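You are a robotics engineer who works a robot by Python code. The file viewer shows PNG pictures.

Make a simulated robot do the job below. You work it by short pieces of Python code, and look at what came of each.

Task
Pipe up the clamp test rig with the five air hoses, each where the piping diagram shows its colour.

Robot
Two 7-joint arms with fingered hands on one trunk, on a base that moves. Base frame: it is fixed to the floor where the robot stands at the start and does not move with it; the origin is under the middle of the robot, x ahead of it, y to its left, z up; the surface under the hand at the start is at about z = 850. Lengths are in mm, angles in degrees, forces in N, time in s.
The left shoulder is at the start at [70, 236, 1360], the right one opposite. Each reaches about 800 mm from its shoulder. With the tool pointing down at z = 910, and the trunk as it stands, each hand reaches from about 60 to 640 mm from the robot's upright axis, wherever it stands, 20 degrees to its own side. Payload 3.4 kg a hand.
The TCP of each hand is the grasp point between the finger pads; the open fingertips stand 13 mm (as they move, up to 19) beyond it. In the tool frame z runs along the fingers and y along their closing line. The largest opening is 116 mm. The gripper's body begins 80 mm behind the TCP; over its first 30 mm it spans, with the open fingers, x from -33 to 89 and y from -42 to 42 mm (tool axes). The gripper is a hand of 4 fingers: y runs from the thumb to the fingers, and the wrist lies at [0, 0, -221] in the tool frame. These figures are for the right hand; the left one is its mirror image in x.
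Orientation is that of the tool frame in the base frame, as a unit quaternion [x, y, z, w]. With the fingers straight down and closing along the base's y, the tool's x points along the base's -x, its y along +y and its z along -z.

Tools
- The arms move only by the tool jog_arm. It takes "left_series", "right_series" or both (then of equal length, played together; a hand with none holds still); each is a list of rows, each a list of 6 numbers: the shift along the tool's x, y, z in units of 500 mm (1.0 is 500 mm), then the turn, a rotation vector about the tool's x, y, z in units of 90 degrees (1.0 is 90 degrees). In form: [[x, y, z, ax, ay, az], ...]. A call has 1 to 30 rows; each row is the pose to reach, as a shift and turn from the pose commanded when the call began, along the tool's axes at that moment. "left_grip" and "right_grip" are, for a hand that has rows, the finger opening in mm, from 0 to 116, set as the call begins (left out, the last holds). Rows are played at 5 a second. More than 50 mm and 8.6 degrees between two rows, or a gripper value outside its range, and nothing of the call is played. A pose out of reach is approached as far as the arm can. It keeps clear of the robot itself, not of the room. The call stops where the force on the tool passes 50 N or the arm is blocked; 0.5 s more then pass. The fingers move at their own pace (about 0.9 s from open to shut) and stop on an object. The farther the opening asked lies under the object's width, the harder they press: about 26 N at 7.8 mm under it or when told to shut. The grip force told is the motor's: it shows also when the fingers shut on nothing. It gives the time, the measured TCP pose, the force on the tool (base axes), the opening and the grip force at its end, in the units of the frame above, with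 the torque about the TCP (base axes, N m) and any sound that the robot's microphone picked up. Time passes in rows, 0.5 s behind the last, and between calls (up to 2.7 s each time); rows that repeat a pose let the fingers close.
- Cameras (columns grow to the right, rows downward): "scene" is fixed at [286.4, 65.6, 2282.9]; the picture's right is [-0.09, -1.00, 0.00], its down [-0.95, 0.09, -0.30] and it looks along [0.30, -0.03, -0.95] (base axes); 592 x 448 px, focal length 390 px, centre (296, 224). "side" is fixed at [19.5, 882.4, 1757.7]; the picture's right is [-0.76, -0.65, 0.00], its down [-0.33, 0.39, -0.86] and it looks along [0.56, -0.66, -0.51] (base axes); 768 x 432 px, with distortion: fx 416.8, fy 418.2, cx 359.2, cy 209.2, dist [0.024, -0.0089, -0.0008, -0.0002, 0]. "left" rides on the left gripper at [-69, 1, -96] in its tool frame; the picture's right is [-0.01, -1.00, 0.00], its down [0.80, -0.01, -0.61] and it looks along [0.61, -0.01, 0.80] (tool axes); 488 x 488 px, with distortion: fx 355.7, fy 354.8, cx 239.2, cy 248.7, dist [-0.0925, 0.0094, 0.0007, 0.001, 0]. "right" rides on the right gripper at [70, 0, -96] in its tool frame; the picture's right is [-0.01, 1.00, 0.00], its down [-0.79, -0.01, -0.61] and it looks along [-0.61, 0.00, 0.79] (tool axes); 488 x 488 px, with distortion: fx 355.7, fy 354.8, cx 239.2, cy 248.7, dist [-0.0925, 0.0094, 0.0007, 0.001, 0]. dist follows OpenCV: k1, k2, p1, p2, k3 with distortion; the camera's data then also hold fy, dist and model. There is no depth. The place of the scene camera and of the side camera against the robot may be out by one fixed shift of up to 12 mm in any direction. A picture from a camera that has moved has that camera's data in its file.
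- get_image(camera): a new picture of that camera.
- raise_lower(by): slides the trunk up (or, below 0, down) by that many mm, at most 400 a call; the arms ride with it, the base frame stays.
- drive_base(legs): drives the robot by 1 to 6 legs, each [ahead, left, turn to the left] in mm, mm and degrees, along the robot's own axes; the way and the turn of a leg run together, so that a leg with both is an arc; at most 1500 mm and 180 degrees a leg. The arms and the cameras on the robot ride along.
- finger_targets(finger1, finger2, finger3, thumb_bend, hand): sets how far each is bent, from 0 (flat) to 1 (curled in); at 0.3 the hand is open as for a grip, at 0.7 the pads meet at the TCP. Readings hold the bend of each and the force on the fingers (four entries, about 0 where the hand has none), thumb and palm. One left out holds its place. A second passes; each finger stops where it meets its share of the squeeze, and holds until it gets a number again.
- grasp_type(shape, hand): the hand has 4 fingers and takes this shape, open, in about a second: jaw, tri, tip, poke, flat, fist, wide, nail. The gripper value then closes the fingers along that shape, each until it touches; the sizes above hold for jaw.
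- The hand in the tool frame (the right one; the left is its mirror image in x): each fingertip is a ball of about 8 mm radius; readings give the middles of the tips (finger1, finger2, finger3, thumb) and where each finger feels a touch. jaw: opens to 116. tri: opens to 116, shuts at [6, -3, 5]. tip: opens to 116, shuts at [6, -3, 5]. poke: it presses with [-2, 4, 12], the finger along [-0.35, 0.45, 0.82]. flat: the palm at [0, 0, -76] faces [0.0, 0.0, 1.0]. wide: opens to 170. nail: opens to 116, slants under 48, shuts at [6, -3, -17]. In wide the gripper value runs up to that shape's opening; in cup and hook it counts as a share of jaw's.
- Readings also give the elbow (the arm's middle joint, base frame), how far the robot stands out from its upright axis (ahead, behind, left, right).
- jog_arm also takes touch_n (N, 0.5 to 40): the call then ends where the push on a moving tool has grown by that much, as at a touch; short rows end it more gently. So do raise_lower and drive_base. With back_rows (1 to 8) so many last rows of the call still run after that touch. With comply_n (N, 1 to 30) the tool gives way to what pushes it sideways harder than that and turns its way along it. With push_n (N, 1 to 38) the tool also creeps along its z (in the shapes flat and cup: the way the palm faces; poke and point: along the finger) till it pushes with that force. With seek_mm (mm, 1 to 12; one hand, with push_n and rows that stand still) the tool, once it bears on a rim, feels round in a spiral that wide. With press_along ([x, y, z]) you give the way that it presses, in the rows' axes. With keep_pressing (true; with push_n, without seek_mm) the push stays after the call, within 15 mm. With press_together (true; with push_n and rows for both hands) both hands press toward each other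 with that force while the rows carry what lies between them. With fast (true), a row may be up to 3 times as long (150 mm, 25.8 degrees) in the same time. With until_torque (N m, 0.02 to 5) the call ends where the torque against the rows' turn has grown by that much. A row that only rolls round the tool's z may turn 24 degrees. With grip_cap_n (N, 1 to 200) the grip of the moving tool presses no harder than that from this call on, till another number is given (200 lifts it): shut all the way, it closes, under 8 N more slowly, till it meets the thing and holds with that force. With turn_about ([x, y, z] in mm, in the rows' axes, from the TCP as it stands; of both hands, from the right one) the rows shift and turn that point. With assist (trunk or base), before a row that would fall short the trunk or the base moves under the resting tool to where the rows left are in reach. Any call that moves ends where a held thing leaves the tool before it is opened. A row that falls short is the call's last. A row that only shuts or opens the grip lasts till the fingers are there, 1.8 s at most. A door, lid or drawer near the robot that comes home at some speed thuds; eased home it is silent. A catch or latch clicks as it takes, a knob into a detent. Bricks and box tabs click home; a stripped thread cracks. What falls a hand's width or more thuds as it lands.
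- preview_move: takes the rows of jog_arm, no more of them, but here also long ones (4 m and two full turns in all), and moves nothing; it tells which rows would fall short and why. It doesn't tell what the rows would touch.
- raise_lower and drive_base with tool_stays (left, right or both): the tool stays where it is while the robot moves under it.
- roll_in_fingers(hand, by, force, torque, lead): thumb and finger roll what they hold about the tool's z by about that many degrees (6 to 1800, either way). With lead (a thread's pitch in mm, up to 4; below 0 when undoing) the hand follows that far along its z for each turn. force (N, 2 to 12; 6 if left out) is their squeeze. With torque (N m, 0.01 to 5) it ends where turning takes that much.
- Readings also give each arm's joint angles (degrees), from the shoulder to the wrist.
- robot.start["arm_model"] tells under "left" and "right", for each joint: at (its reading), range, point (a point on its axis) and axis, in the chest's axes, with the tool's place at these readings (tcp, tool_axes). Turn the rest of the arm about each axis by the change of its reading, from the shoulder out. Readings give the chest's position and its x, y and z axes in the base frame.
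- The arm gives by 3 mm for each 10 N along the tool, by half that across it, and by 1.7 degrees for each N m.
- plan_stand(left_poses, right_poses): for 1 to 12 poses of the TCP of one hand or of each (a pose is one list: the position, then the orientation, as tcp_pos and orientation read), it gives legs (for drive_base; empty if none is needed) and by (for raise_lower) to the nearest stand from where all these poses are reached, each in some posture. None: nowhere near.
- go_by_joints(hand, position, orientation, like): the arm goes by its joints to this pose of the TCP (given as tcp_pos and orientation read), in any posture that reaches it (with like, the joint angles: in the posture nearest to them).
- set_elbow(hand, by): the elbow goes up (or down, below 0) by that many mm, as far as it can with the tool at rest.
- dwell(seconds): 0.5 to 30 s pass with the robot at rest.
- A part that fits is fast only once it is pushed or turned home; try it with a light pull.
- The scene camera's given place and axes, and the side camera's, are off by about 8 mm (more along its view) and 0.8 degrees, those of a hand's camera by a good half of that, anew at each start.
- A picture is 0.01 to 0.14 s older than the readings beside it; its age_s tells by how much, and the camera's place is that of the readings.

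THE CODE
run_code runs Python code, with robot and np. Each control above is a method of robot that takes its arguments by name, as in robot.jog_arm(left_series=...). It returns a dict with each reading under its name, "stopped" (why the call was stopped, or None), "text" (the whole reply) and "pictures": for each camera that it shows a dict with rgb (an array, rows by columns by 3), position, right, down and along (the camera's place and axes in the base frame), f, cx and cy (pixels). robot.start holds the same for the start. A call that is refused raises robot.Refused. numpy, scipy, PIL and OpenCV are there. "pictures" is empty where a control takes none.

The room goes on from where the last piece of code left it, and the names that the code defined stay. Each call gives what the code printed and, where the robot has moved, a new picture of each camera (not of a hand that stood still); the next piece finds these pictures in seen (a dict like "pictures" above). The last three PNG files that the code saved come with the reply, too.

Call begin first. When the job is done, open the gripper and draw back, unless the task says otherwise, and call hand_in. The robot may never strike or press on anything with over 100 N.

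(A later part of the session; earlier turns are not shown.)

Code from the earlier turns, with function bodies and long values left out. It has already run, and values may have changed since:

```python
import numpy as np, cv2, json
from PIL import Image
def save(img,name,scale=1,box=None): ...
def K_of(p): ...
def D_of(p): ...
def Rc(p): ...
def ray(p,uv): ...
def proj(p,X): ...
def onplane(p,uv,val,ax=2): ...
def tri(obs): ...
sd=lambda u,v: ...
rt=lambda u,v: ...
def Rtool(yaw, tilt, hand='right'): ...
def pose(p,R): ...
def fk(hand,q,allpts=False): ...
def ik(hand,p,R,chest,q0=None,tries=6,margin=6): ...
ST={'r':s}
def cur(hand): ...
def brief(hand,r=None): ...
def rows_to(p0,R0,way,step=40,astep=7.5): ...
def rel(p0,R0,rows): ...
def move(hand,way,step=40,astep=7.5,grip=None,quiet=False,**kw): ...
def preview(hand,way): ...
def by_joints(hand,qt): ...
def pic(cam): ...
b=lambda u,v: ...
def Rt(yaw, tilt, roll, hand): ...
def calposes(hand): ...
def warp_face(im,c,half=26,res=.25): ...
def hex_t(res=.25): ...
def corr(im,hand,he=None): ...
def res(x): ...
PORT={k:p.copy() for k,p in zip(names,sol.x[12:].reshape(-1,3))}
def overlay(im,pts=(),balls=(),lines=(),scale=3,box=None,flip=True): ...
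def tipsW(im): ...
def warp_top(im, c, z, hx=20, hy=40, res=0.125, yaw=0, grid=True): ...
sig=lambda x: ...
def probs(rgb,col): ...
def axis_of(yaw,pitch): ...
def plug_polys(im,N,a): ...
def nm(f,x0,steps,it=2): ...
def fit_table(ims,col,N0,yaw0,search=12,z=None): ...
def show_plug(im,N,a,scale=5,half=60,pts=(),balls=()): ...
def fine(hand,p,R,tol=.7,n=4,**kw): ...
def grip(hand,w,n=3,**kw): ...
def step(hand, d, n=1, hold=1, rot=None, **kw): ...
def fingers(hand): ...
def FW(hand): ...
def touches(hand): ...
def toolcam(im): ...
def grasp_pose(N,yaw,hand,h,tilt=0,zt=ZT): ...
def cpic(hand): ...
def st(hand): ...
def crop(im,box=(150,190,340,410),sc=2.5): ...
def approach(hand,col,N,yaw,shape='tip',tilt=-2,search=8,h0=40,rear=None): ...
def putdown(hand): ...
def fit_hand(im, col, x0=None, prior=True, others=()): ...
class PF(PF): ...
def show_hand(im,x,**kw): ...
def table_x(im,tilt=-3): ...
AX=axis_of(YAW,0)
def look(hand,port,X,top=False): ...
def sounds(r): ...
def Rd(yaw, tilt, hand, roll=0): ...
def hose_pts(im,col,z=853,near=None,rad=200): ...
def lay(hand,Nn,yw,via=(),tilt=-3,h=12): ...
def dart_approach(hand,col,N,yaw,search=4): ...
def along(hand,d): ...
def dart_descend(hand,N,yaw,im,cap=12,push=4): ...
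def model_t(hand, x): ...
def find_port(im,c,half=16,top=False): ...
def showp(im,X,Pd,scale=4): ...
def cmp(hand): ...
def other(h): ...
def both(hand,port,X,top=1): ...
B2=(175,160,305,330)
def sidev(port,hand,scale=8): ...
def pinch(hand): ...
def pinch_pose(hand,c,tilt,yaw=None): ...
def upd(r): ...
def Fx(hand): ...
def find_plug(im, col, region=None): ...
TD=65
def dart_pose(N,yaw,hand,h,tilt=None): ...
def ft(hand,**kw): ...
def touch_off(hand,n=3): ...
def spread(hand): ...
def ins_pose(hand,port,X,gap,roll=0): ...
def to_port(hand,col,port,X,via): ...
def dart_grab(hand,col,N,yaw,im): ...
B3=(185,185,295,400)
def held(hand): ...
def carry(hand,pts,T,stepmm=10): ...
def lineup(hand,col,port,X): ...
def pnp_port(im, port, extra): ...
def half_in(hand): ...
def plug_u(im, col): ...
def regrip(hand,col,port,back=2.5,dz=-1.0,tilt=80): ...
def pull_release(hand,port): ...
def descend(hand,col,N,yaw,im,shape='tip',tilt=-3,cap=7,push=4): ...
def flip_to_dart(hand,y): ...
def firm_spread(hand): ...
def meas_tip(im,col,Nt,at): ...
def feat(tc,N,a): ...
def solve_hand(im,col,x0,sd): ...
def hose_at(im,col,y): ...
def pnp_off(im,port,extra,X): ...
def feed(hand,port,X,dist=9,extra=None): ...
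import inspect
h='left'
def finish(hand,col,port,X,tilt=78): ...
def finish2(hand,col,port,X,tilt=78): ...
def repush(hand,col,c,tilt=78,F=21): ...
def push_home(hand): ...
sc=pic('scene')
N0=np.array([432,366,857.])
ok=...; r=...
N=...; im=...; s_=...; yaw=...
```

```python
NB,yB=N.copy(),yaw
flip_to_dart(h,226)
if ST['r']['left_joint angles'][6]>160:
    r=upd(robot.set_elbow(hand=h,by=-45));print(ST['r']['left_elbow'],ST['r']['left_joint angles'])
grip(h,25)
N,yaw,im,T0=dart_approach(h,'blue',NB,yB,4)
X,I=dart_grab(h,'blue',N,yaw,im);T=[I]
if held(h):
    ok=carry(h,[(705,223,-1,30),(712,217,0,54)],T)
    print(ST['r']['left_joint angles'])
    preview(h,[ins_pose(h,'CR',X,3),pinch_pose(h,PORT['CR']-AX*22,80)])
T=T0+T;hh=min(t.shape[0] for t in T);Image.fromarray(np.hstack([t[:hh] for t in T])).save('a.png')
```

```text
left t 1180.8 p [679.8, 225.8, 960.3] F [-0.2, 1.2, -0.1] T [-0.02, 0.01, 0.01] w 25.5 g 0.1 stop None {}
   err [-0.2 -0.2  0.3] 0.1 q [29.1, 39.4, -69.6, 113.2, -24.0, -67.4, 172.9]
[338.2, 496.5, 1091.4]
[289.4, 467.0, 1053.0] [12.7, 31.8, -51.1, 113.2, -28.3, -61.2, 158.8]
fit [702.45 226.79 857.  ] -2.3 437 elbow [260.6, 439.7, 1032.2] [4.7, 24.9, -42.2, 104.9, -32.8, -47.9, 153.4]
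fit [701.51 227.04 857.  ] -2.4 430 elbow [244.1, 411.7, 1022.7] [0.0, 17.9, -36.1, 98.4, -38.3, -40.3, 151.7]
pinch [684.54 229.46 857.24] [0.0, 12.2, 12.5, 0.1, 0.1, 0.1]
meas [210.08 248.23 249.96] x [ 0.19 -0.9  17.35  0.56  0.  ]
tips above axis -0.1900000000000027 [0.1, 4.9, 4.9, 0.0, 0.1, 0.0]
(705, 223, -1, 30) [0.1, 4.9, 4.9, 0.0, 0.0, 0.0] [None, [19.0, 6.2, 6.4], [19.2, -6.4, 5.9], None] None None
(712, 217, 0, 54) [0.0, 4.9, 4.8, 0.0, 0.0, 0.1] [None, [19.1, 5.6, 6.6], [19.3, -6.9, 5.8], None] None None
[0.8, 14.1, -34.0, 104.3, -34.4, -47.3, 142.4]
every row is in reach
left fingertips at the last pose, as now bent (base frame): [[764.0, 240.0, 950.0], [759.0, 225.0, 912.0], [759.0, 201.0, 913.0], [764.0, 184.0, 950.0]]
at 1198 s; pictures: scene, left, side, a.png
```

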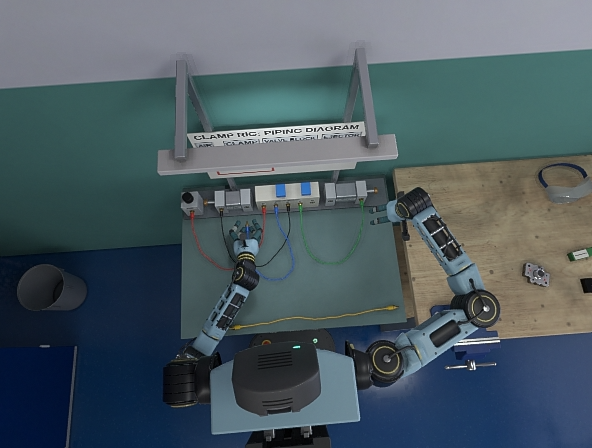

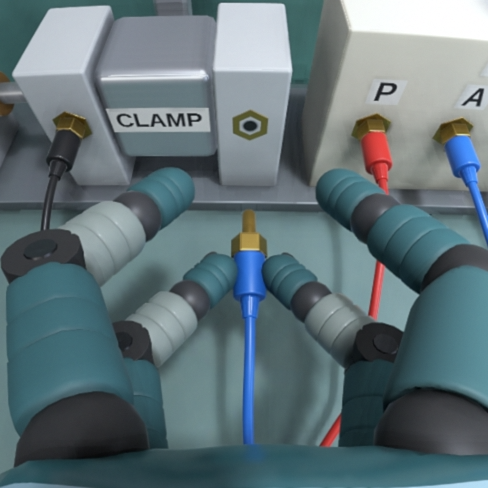

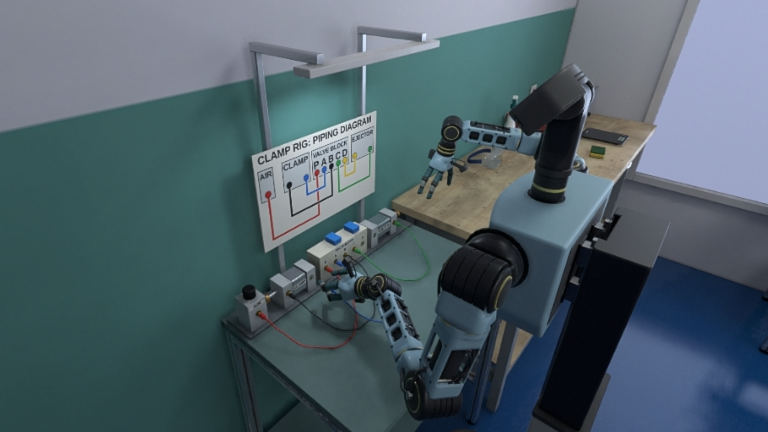

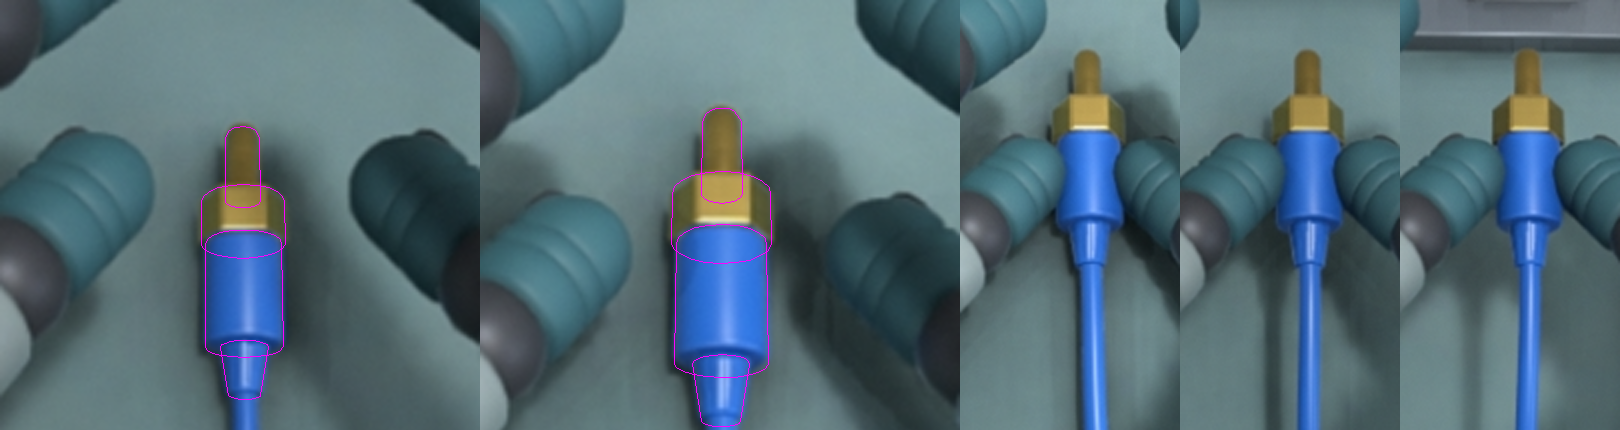

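```python
firm_spread(h)
X,gap,e,T=lineup(h,'blue','CR',X)
hh=min(t.shape[0] for t in T);Image.fromarray(np.hstack([t[:hh] for t in T])).save('a.png')
```

```text
[0.1, 7.7, 7.6, 0.0, 0.0, 0.1]
meas [209.75 248.22 248.93] x [ 0.48 -0.89 17.37 -0.03  0.44]
look CR score 0.91 port-map [0.   2.   0.75] gap 13.7 off [4.34 2.27] yaw/pitch -0.8 -0.1
look CR score 0.94 port-map [0. 2. 1.] gap 3.11 off [-1.06  1.51] yaw/pitch -0.9 -0.1
look CR score 0.94 port-map [0.   2.25 1.5 ] gap 1.66 off [-0.17  1.67] yaw/pitch -0.8 -0.1
pinch [745.95 217.62 912.78] [0.0, 7.6, 7.5, 0.0, 0.1, 0.1] [289.2, 382.6, 1025.2]
at 1207 s; pictures: scene, left, side, a.png
```

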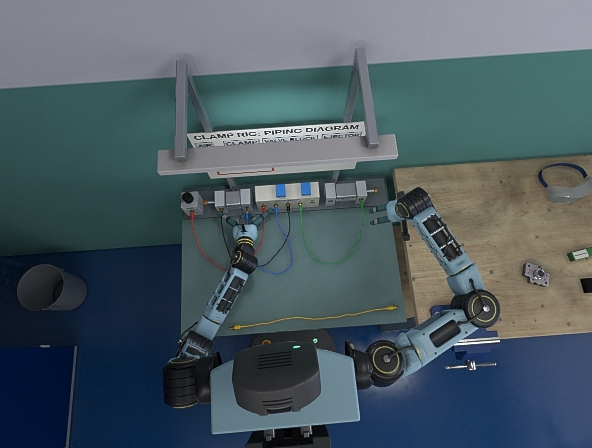

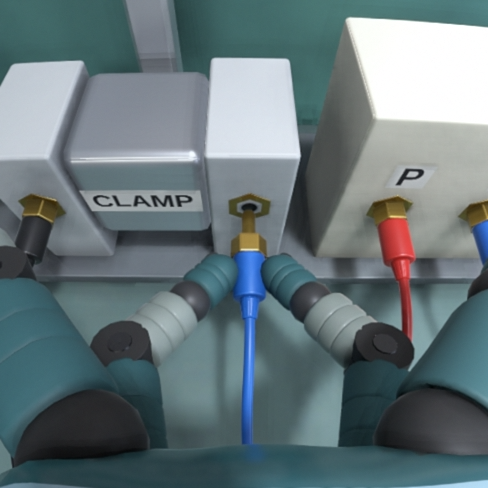

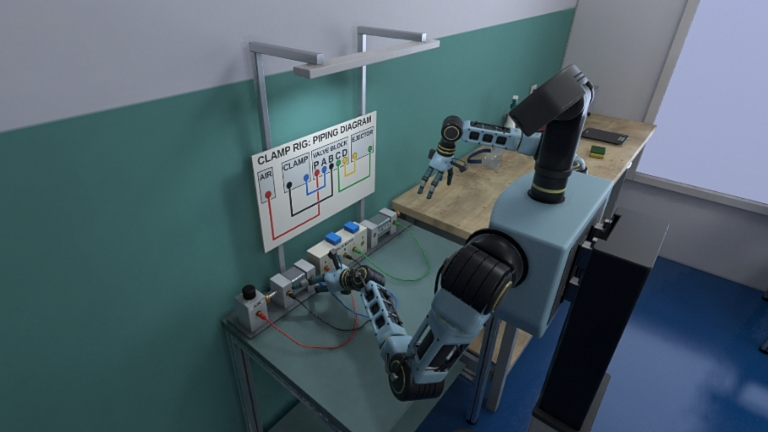

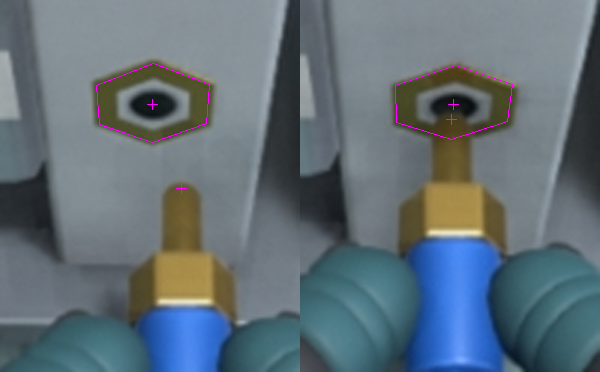

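```python
step(h,[0,-.15,.6],1,1);print(pinch(h))
g=feed(h,'CR',X,9,extra=None);print(g,ST['r']['left_finger forces'])
if g<-4:
    x0=cur(h)[0][0];half_in(h);print('went',cur(h)[0][0]-x0,'tip depth',(pinch(h)+AX*(X[2]+14)-PORT['CR'])@AX)
    Image.fromarray(crop(cpic(h),B2,2.5)).save('c.png')
    if (pinch(h)+AX*(X[2]+14)-PORT['CR'])@AX>8: finish2(h,'blue','CR',X,80)
```

```text
[746.05 217.62 912.98]
left t 1210.4 p [755.7, 216.3, 933.8] F [-1.8, -0.2, -0.7] T [0.01, 0.03, 0.0] w 169.3 g 8.2 stop stopped in row 12 (left hand): the force on the tool changed by as much as was asked; the commanded pose now lies on the row's line, as far along as the tool got {}
look CR score 0.94 port-map [0.  1.5 1. ] gap -4.29 off [ 0.31 -0.99] yaw/pitch -0.9 -0.2
-4.293052829546234 [0.1, 7.9, 7.8, 0.1, 0.0, 0.0]
  half [758.6 216.  932.9] [-5.1, -0.1, -0.4] False
  half [759.4 215.5 934.3] [-4.1, 0.2, -0.4] False
  half [762.1 216.2 934.3] [-7.1, 1.0, -0.3] False
went 6.399999999999977 tip depth 10.418805100181594
dy 1.4362150637080109 pinch [757.59 216.22 914.99] [754.15 215.35 913.09]
above axis -0.5066666666666648 [1.4, -0.3, 0.4] [0.0, 23.8, 22.9, 0.0, 0.1, 0.1]
  push [754.5, 216.8, 933.0] [-3.7, 1.5, 0.6] [0.0, 25.2, 24.2, 0.1] None None
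  push [755.3, 217.4, 932.7] [-8.1, 2.0, 0.8] [0.1, 26.9, 25.4, 0.1] None None
  push [756.5, 217.4, 933.0] [-12.5, 2.6, 0.8] [0.1, 29.0, 26.5, 0.0] None None
  push [757.4, 216.4, 932.6] [-16.3, 3.1, 2.5] [0.0, 30.5, 27.7, 0.0] None None
  push [761.1, 217.4, 933.4] [-12.7, 2.4, 0.7] [0.0, 29.9, 27.3, 0.0] snap None
  push [761.6, 217.4, 933.3] [-20.0, 3.9, 4.6] [0.0, 32.2, 28.5, 0.0] None None
  push [762.8, 216.8, 933.6] [-22.0, 5.3, 4.5] [0.1, 33.4, 28.2, 0.1] None None
  pull test -1.3 -> 9.5 moved -1.3 None
left t 1243.3 p [729.3, 217.2, 962.9] F [0.7, 0.2, -0.1] T [-0.02, -0.03, -0.02] w 49.8 g 0.0 stop None {}
at 1243 s; pictures: scene, left, side, b.png, c.png, a.png
```

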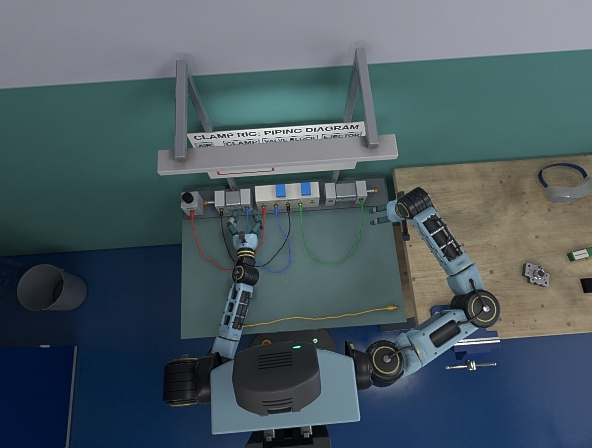

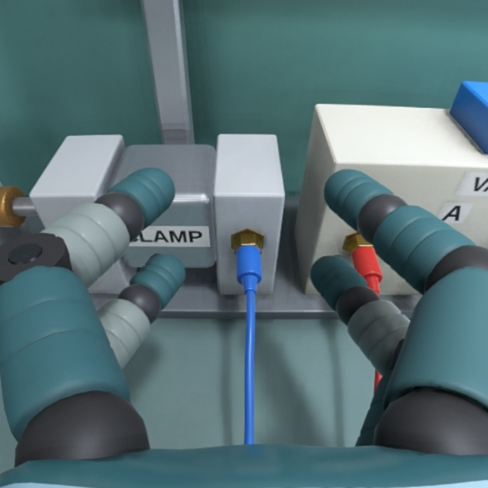

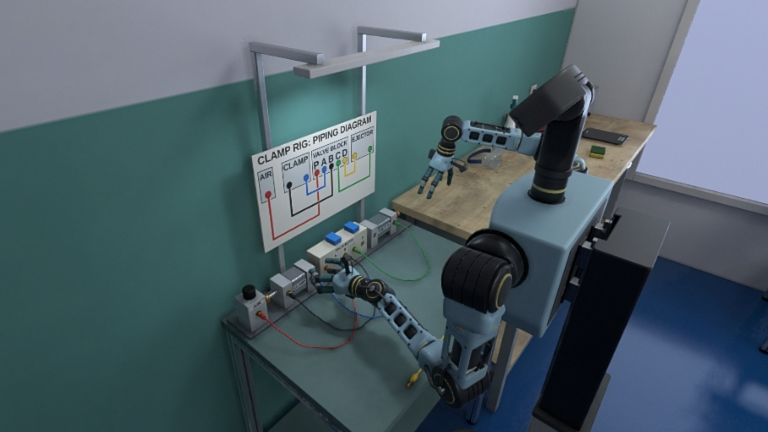

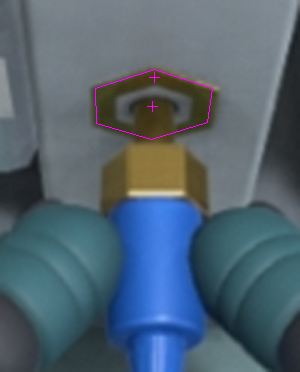

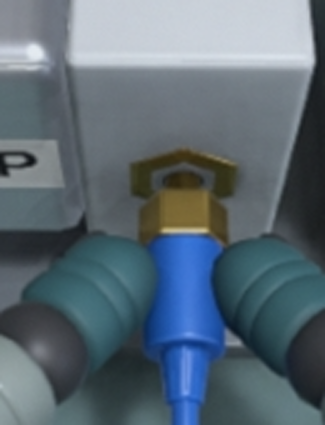

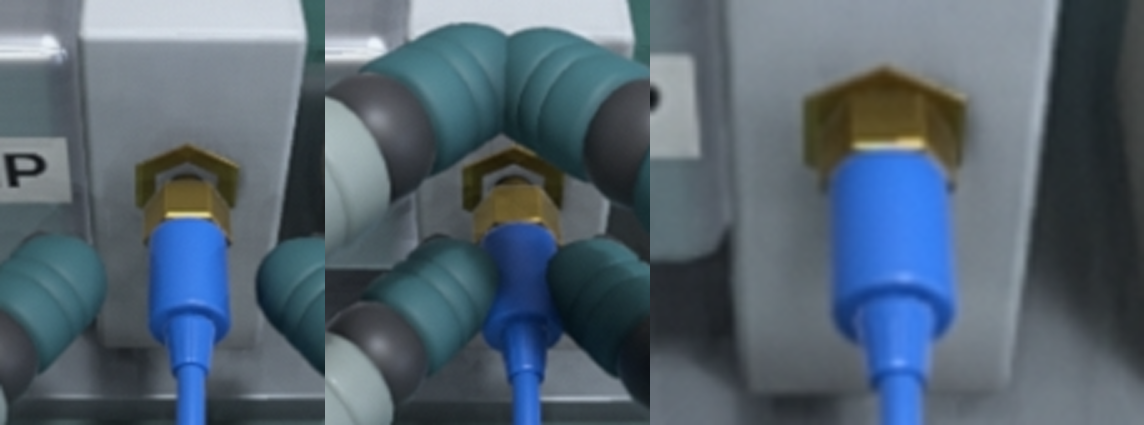

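```python
move(h,[([680,230,990],Rd(0,45,h)),([620,280,1010],Rd(0,15,h))],grip=60)
r=upd(robot.set_elbow(hand=h,by=140));print(ST['r']['left_elbow'])
move(h,[([590,400,1070],Rtool(100,0,h)),([600,420,1080],Rtool(10,8,h))]);print(ST['r']['left_elbow'])
r=upd(robot.drive_base(legs=[[-45,-70,0]]));print(ST['r']['robot x, y, heading'],r['stopped'],ST['r']['right_elbow'],ST['r']['chest position'])
h='right';N0=np.array([382,-298,857.])
way=[([500,-270,1020],Rtool(-50,0,h)),grasp_pose(N0,-88,h,70,-3,4.6),grasp_pose(N0,-88,h,0,-3,4.6)]
preview(h,way)
preview(h,way+[grasp_pose(np.array([x,y,857.]),yw,h,hh,-3,4.6) for x,y,yw,hh in [(470,-285,-70,14),(560,-220,-45,30),(630,-140,-15,28),(702,-100,0,0)]])
```

```text
left t 1246.0 p [620.2, 280.3, 1009.5] F [-0.1, 0.1, -0.1] T [-0.02, -0.01, -0.01] w 59.4 g 0.1 stop None {}
   err [ 0.2  0.3 -0.5] 0.4 q [27.4, 26.8, -29.0, 117.0, 31.5, -111.5, 129.3]
[398.2, 540.2, 1217.4]
left t 1253.3 p [600.5, 422.5, 1081.1] F [0.3, -0.1, -0.4] T [0.01, -0.01, -0.02] w 59.4 g 0.0 stop None {}
   err [0.5 2.5 1.1] 0.2 q [73.5, 73.1, -69.8, 115.9, 81.3, -90.7, -38.7]
[322.4, 597.0, 1269.2]
[101.1, 35.6, -0.1] None [284.8, -453.1, 1270.9] [108.4, 37.8, 1289.6]
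every row is in reach
right fingertips at the last pose, as now bent (base frame): [[445.0, -243.0, 861.0], [447.0, -281.0, 860.0], [315.0, -285.0, 859.0], [313.0, -247.0, 860.0]]
every row is in reach
right fingertips at the last pose, as now bent (base frame): [[647.0, -36.0, 861.0], [685.0, -36.0, 860.0], [685.0, -168.0, 859.0], [647.0, -168.0, 861.0]]
at 1255 s; pictures: scene, right, left, side
```

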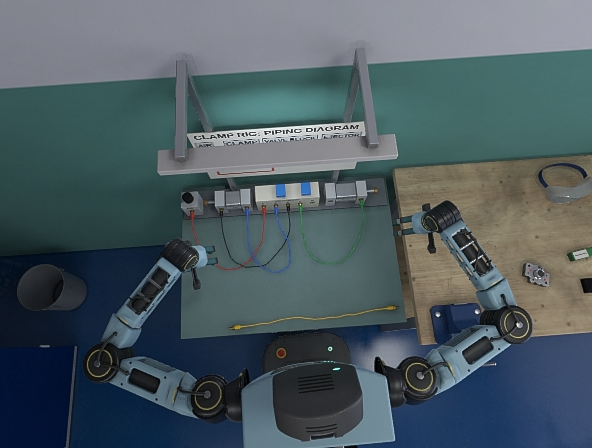

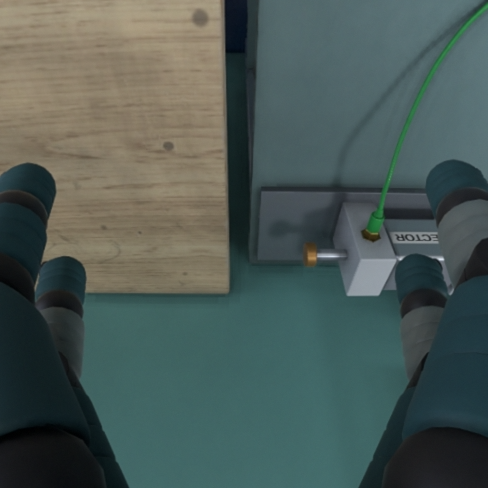

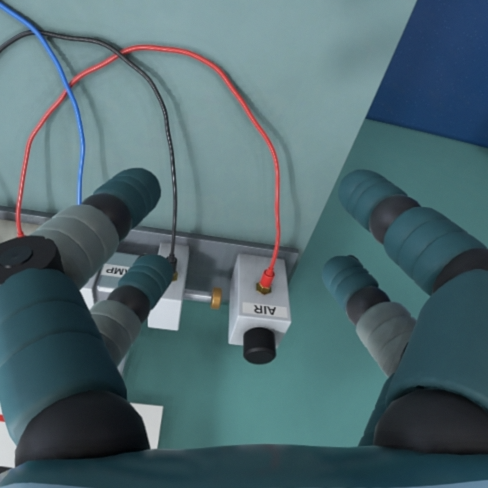

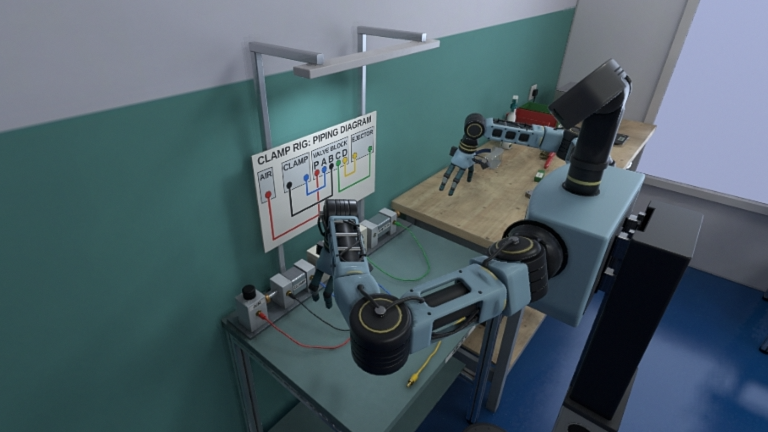

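```python
move(h,[([500,-270,1020],Rtool(-50,0,h))],grip=25);print(ST['r']['right_elbow'])
move(h,[grasp_pose(N0,-88,h,70,-3,4.6)],step=25);print(ST['r']['right_elbow'])
im=cpic(h);N,yaw,s_=fit_table([im],'yellow',N0,-88,12);print(N,yaw,s_)
Image.fromarray(show_plug(im,N,axis_of(yaw,0),half=80,scale=4)).save('a.png')
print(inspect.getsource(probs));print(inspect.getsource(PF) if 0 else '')
```

```text
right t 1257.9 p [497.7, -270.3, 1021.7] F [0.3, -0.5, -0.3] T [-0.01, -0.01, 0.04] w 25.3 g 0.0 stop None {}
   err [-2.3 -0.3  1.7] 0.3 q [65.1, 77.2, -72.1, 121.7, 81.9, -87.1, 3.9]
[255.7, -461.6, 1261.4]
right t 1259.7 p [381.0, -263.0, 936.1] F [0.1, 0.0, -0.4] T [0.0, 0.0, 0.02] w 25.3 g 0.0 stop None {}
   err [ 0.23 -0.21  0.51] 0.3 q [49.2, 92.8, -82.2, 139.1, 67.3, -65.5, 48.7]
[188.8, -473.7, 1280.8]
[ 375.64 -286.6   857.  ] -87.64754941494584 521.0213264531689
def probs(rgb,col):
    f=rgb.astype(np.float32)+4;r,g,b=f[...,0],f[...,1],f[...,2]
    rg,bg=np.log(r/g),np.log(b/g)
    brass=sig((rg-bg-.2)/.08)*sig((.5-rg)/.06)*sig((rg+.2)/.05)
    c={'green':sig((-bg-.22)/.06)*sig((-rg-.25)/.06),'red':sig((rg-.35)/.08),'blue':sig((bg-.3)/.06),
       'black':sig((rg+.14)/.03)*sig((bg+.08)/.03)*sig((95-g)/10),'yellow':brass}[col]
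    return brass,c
at 1260 s; pictures: scene, right, side, a.png
```

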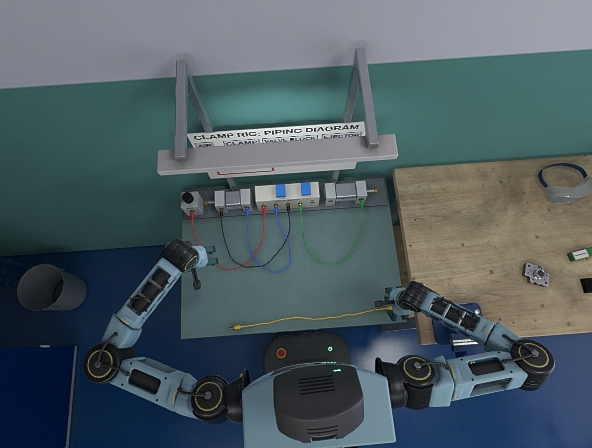

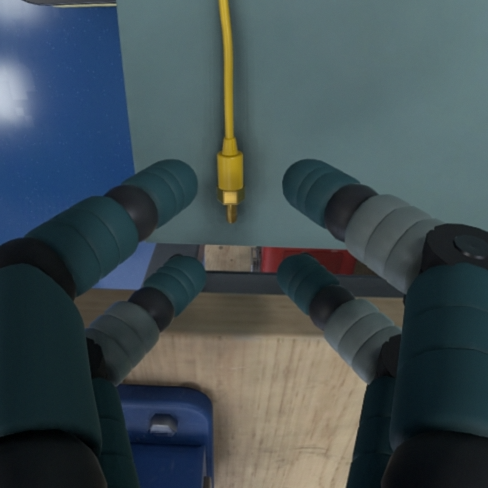

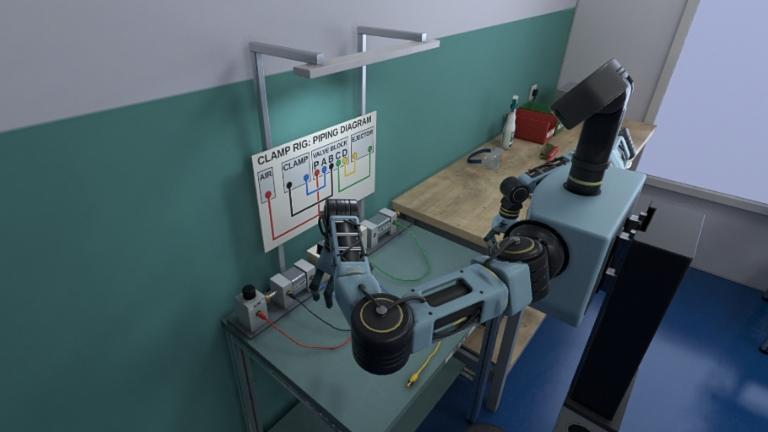

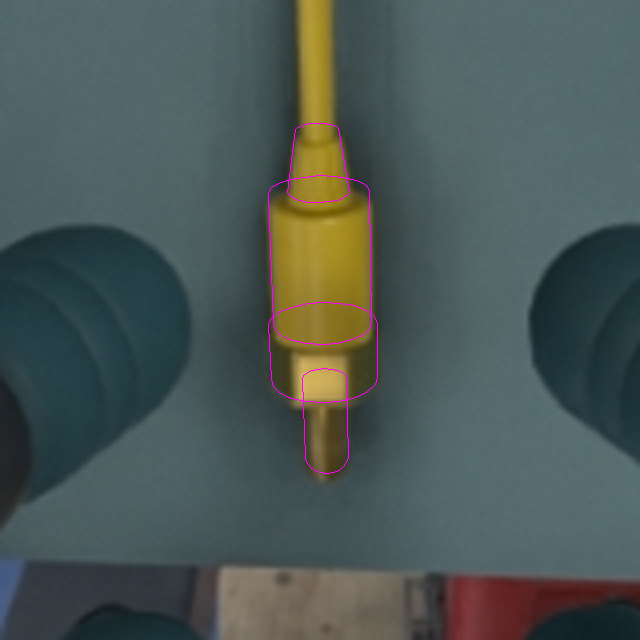

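```python
N,yaw,im,T=approach(h,'yellow',N,yaw,search=4,tilt=-3)
print(ST['r']['right_joint angles'],ST['r']['right_elbow'])
N=N+axis_of(yaw,0)*.7
im=descend(h,'yellow',N,yaw,im);T.append(crop(im,B3,2));print(held(h),ST['r']['right_joint angles'])
hh=min(t.shape[0] for t in T);Image.fromarray(np.hstack([t[:hh] for t in T])).save('a.png')
```

```text
fit1 [ 374.97 -286.02  857.  ] -87.9 466
fit2 [ 374.44 -286.33  857.  ] -87.8 449
[43.1, 84.9, -86.6, 133.4, 56.4, -60.6, 54.3] [210.5, -470.6, 1252.0]
right t 1268.8 p [376.3, -250.9, 864.7] F [0.9, -0.6, 5.7] T [0.0, -0.04, -0.05] w 0.0 g 7.1 stop None {}
   tips [[18.6, 8.3, 5.2], [-18.7, 10.4, 4.6], [-18.7, -11.9, 3.7], [18.8, -3.4, 6.1]] ff [0.0, 7.5, 6.2, 0.0, 0.0, 0.1] bend [0.69, 0.68, 0.67, 0.7] tip
   touch [None, [-18.8, 6.9, 6.3], [-19.3, -7.0, 4.9], None]
lifted [0.0, 6.1, 5.8, 0.0, 0.0, 0.0]
True [42.4, 85.0, -86.4, 132.7, 56.3, -59.9, 53.7]
at 1270 s; pictures: scene, right, side, a.png
```

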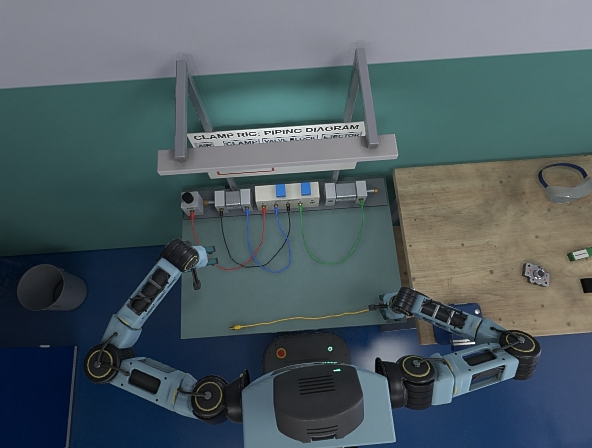

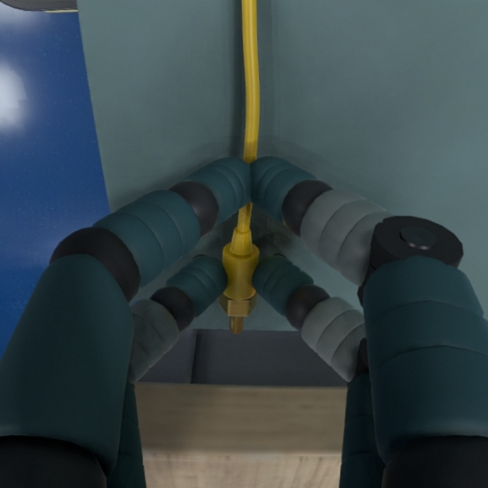

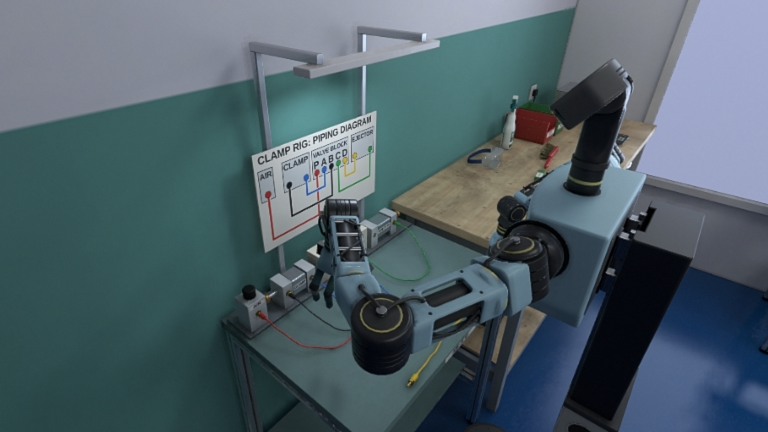

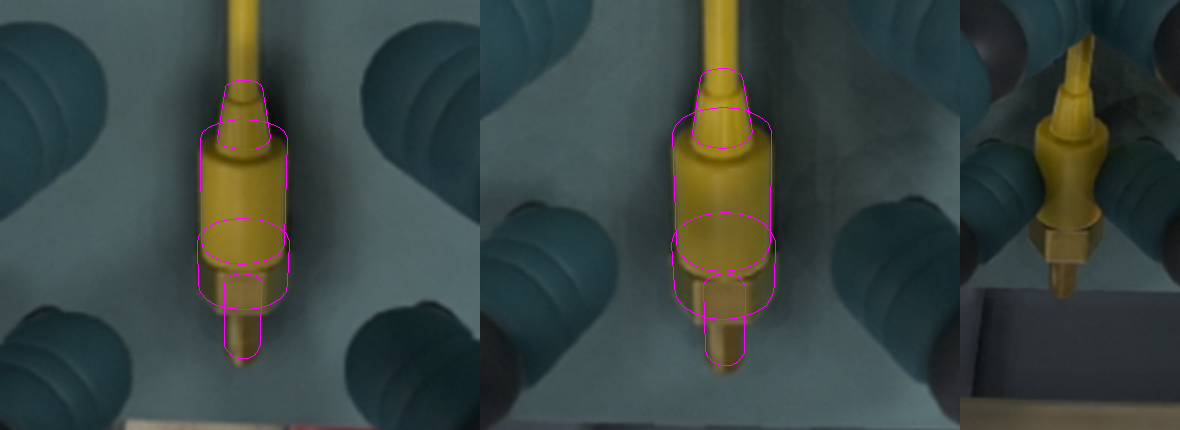

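```python
ok=True
for v in [(470,-285,-72,14),(560,-240,-48,28),(630,-150,-18,30)]:
    r=move(h,[grasp_pose(np.array([v[0],v[1],857.]),v[2],h,v[3],-3,4.6)],step=10,astep=4,quiet=True)
    print(v,ST['r']['right_finger forces'],ST['r']['right_joint angles'],r['stopped'],r.get('heard'))
    if not held(h):ok=False;break
if ok:
    lay(h,[700,-100],-2)
    im=cpic(h);N,yaw,s_=fit_table([im],'yellow',np.array([700,-100,857.]),-2,8);print(N,yaw,s_)
    Image.fromarray(show_plug(im,N,axis_of(yaw,0),half=80,scale=4)).save('a.png')
```

```text
(470, -285, -72, 14) [0.0, 5.7, 5.6, 0.0, 0.1, 0.0] [48.6, 73.0, -81.1, 117.6, 66.6, -67.3, 29.4] None None
(560, -240, -48, 28) [0.0, 5.4, 5.3, 0.0, 0.1, 0.1] [55.6, 57.4, -79.2, 102.3, 70.8, -75.9, 3.2] None None
(630, -150, -18, 30) [0.0, 5.0, 5.1, 0.0, 0.0, 0.0] [62.9, 37.3, -82.6, 84.5, 72.1, -80.2, -24.5] None None
right t 1280.2 p [664.4, -99.4, 879.2] F [0.2, -0.5, -0.1] T [-0.03, 0.01, 0.02] w 0.0 g 6.6 stop None {}
   err [-0.39 -0.63  1.61] 0.4 q [65.8, 17.5, -82.7, 53.5, 73.0, -78.2, -51.7]
   tips [[18.6, 8.3, 5.2], [-18.7, 10.4, 4.6], [-18.7, -11.9, 3.7], [18.8, -3.4, 6.1]] ff [0.0, 4.8, 4.9, 0.1, 0.0, 0.0] bend [0.69, 0.68, 0.68, 0.7] tip
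[ 698.54 -103.95  857.  ] -6.885248338283366 459.17601563296245
at 1284 s; pictures: scene, right, side, a.png
```

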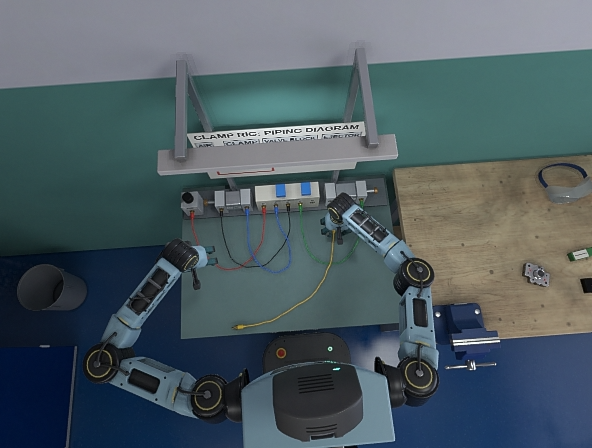

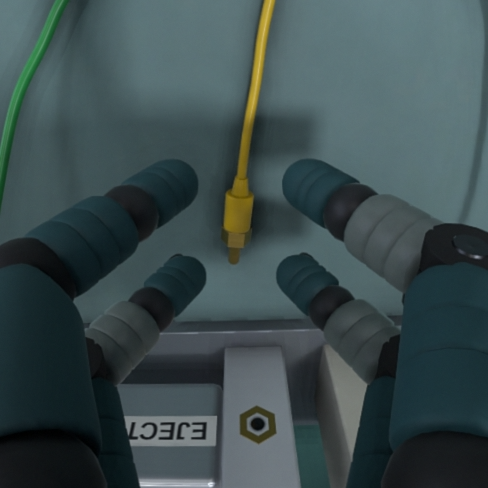

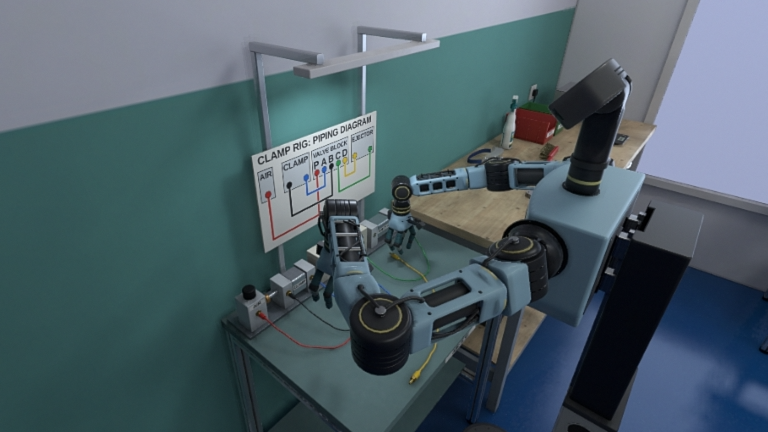

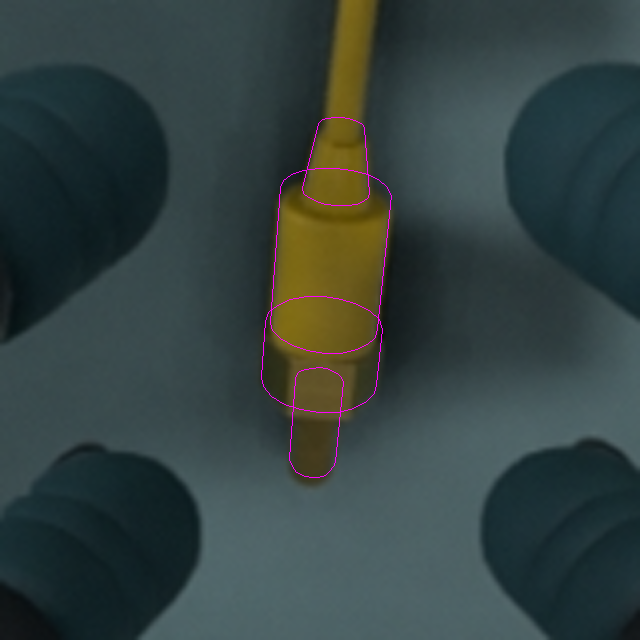

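```python
NB,yB=N.copy(),yaw
move(h,[([620,-100,1000],Rtool(0,0,h))],quiet=True)
r=upd(robot.drive_base(legs=[[48,55,0]]));print(ST['r']['robot x, y, heading'],r['stopped'],cur(h)[0],ST['r']['right_elbow'])
y=-20
move(h,[([620,y,1000],Rtool(0,0,h)),([620,y,995],Rtool(-90,0,h)),([620,y,995],Rd(0,0,h)),([660,y,975],Rd(0,30,h))]);print(ST['r']['right_elbow'])
move(h,[([680,y,975],Rd(0,TD,h))]);print(ST['r']['right_elbow'])
r=upd(robot.set_elbow(hand=h,by=-60));print(ST['r']['right_elbow'],ST['r']['right_joint angles'])
```

```text
[154.7, 93.4, -0.3] None [ 668.   -46.8 1000. ] [453.6, -271.0, 1231.3]
right t 1294.7 p [661.7, -19.6, 973.8] F [0.0, -0.1, -0.4] T [0.01, -0.01, -0.03] w 25.4 g 0.2 stop None {}
   err [ 1.7  0.4 -1.2] 0.4 q [53.9, 38.6, -73.3, 112.5, 33.7, -82.7, 159.3]
[411.2, -294.5, 1161.4]
right t 1296.2 p [679.8, -19.8, 975.5] F [-0.1, 0.3, 0.0] T [0.01, 0.02, 0.03] w 25.4 g 0.0 stop None {}
   err [-0.2  0.2  0.5] 0.0 q [28.5, 38.2, -67.8, 115.2, -22.9, -69.4, 169.9]
[340.2, -293.2, 1090.2]
[264.0, -236.5, 1033.4] [4.6, 23.5, -41.4, 115.3, -29.9, -59.0, 146.9]
at 1298 s; pictures: scene, right, left, side
```

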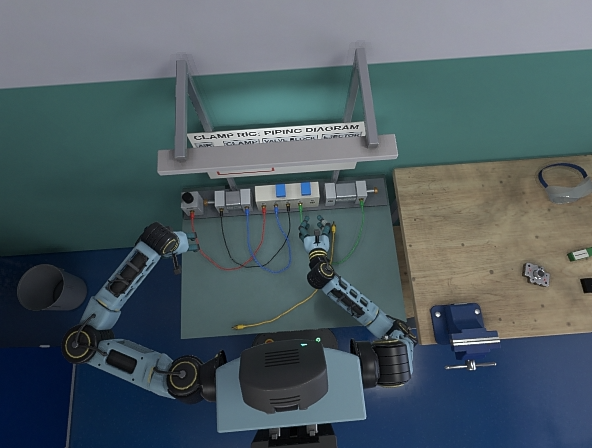

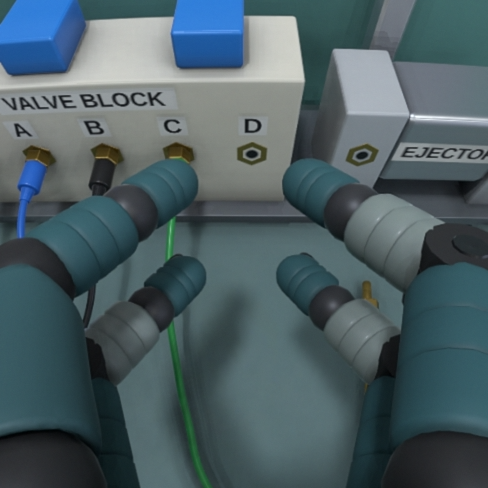

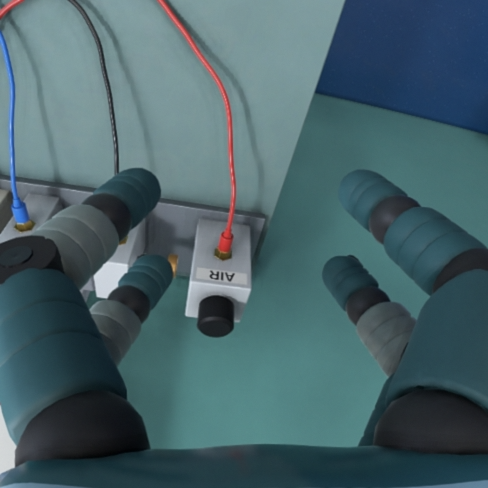

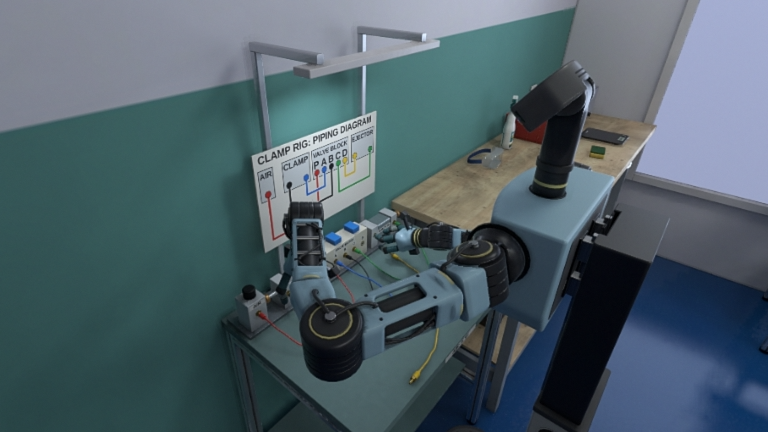

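```python
move(h,[([680,-100,960],Rd(-5,TD,h))],step=20,quiet=True);print(ST['r']['right_elbow'])
N,yaw,im,T0=dart_approach(h,'yellow',NB,yB,8)
X,I=dart_grab(h,'yellow',N,yaw,im);T=[I]
if held(h):
    ok=carry(h,[(703,-100,-3,30),(708,-97,0,54)],T)
    print(ST['r']['right_joint angles'],ST['r']['right_elbow'])
    preview(h,[ins_pose(h,'EL',X,3),pinch_pose(h,PORT['EL']-AX*22,80)])
T=T0+T;hh=min(t.shape[0] for t in T);Image.fromarray(np.hstack([t[:hh] for t in T])).save('a.png')
```

```text
[240.5, -270.6, 1048.9]
fit [ 695.88 -103.07  857.  ] -6.8 487 elbow [225.0, -237.3, 1031.6] [-4.9, 22.6, -29.0, 107.5, -35.8, -46.7, 151.5]
fit [ 696.48 -101.87  857.  ] -6.6 469 elbow [214.7, -215.4, 1020.8] [-7.0, 17.8, -26.3, 102.1, -40.7, -40.9, 152.1]
pinch [682.01 -99.52 857.83] [0.1, 10.3, 11.7, 0.0, 0.0, 0.0]
meas [204.42 240.78 239.09] x [ 0.5  -0.9  17.28 -1.49  0.  ]
tips above axis -0.2533333333333392 [0.0, 4.5, 4.5, 0.0, 0.0, 0.0]
(703, -100, -3, 30) [0.0, 4.4, 4.4, 0.0, 0.0, 0.0] [None, [-19.6, 6.3, 4.3], [-18.9, -6.8, 5.3], None] None None
(708, -97, 0, 54) [0.0, 4.4, 4.5, 0.0, 0.0, 0.0] [None, [-18.8, 6.4, 3.4], [-19.3, -6.9, 4.0], None] None None
[-4.3, 24.4, -26.3, 108.9, -25.6, -41.4, 141.1] [228.6, -245.9, 1037.2]
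every row is in reach
right fingertips at the last pose, as now bent (base frame): [[757.0, -125.0, 948.0], [750.0, -109.0, 911.0], [751.0, -84.0, 911.0], [758.0, -67.0, 949.0]]
at 1315 s; pictures: scene, right, side, a.png
```

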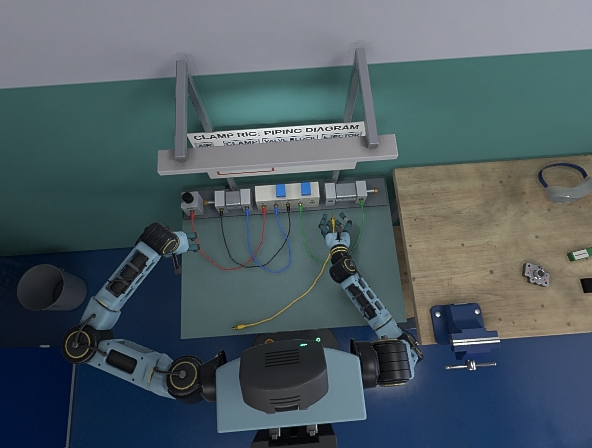

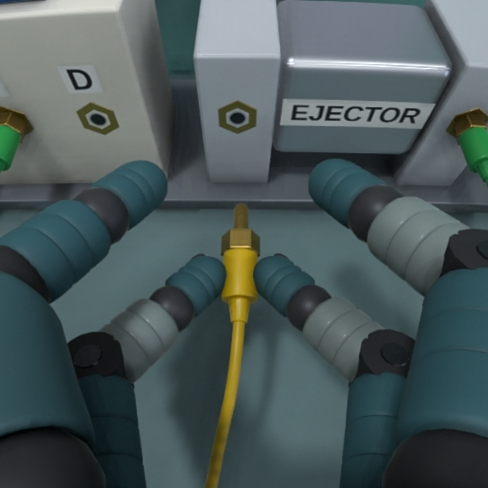

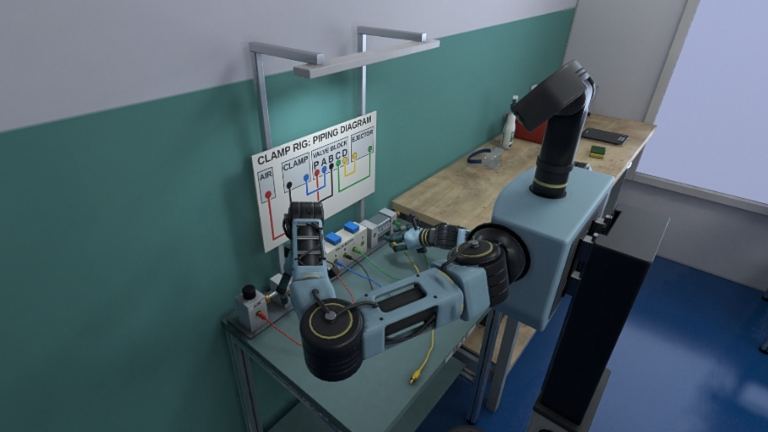

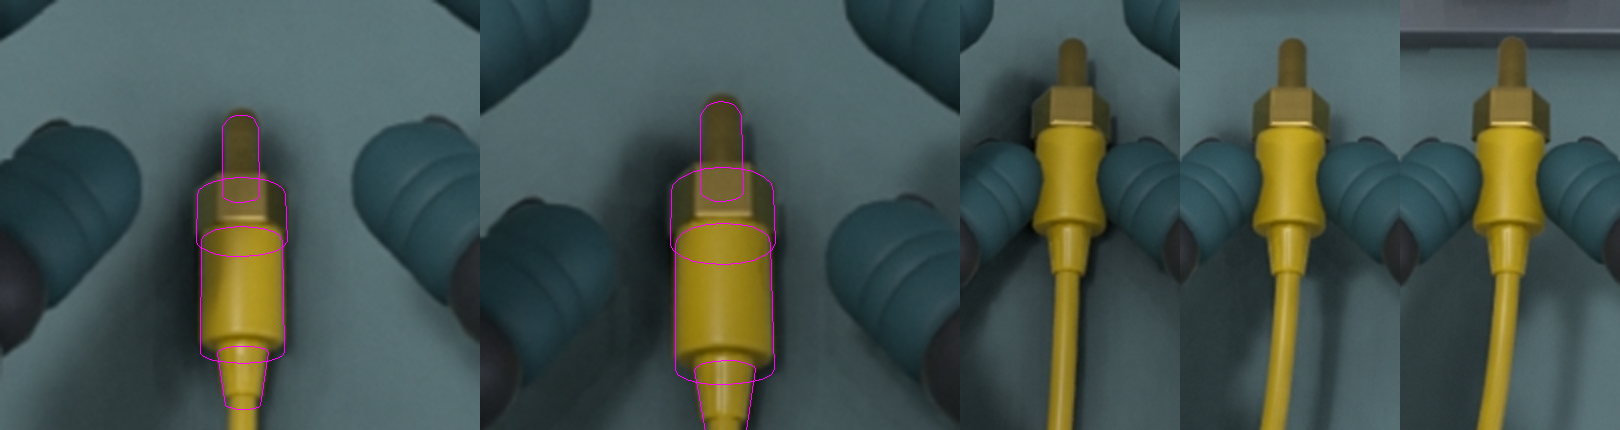

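```python
firm_spread(h)
X,gap,e,T=lineup(h,'yellow','EL',X)
im=cpic(h);g,off=pnp_off(im,'EL',['D'],X)
hh=min(t.shape[0] for t in T);Image.fromarray(np.hstack([t[:hh] for t in T])).save('a.png')
```

```text
[0.0, 7.7, 7.7, 0.0, 0.0, 0.0]
meas [204.25 240.14 239.  ] x [ 0.59 -0.89 17.29 -1.15  0.2 ]
look EL score 0.87 port-map [ 0.    2.   -2.75] gap 15.29 off [0.57 0.44] yaw/pitch -1.0 -0.4
look EL score 0.92 port-map [ 0.  2. -2.] gap 3.1 off [ 0.56 -1.84] yaw/pitch -1.1 -0.4
look EL score 0.91 port-map [ 0.    1.5  -1.75] gap 3.42 off [ 0.2  -2.68] yaw/pitch -1.1 -0.4
pinch [741.25 -95.77 915.08] [0.1, 7.7, 7.7, 0.0, 0.1, 0.1] [270.9, -232.7, 1036.3]
pnp ['EL', 'D'] gap 1.86 off [ 0.18 -0.47]
at 1323 s; pictures: scene, right, side, a.png
```

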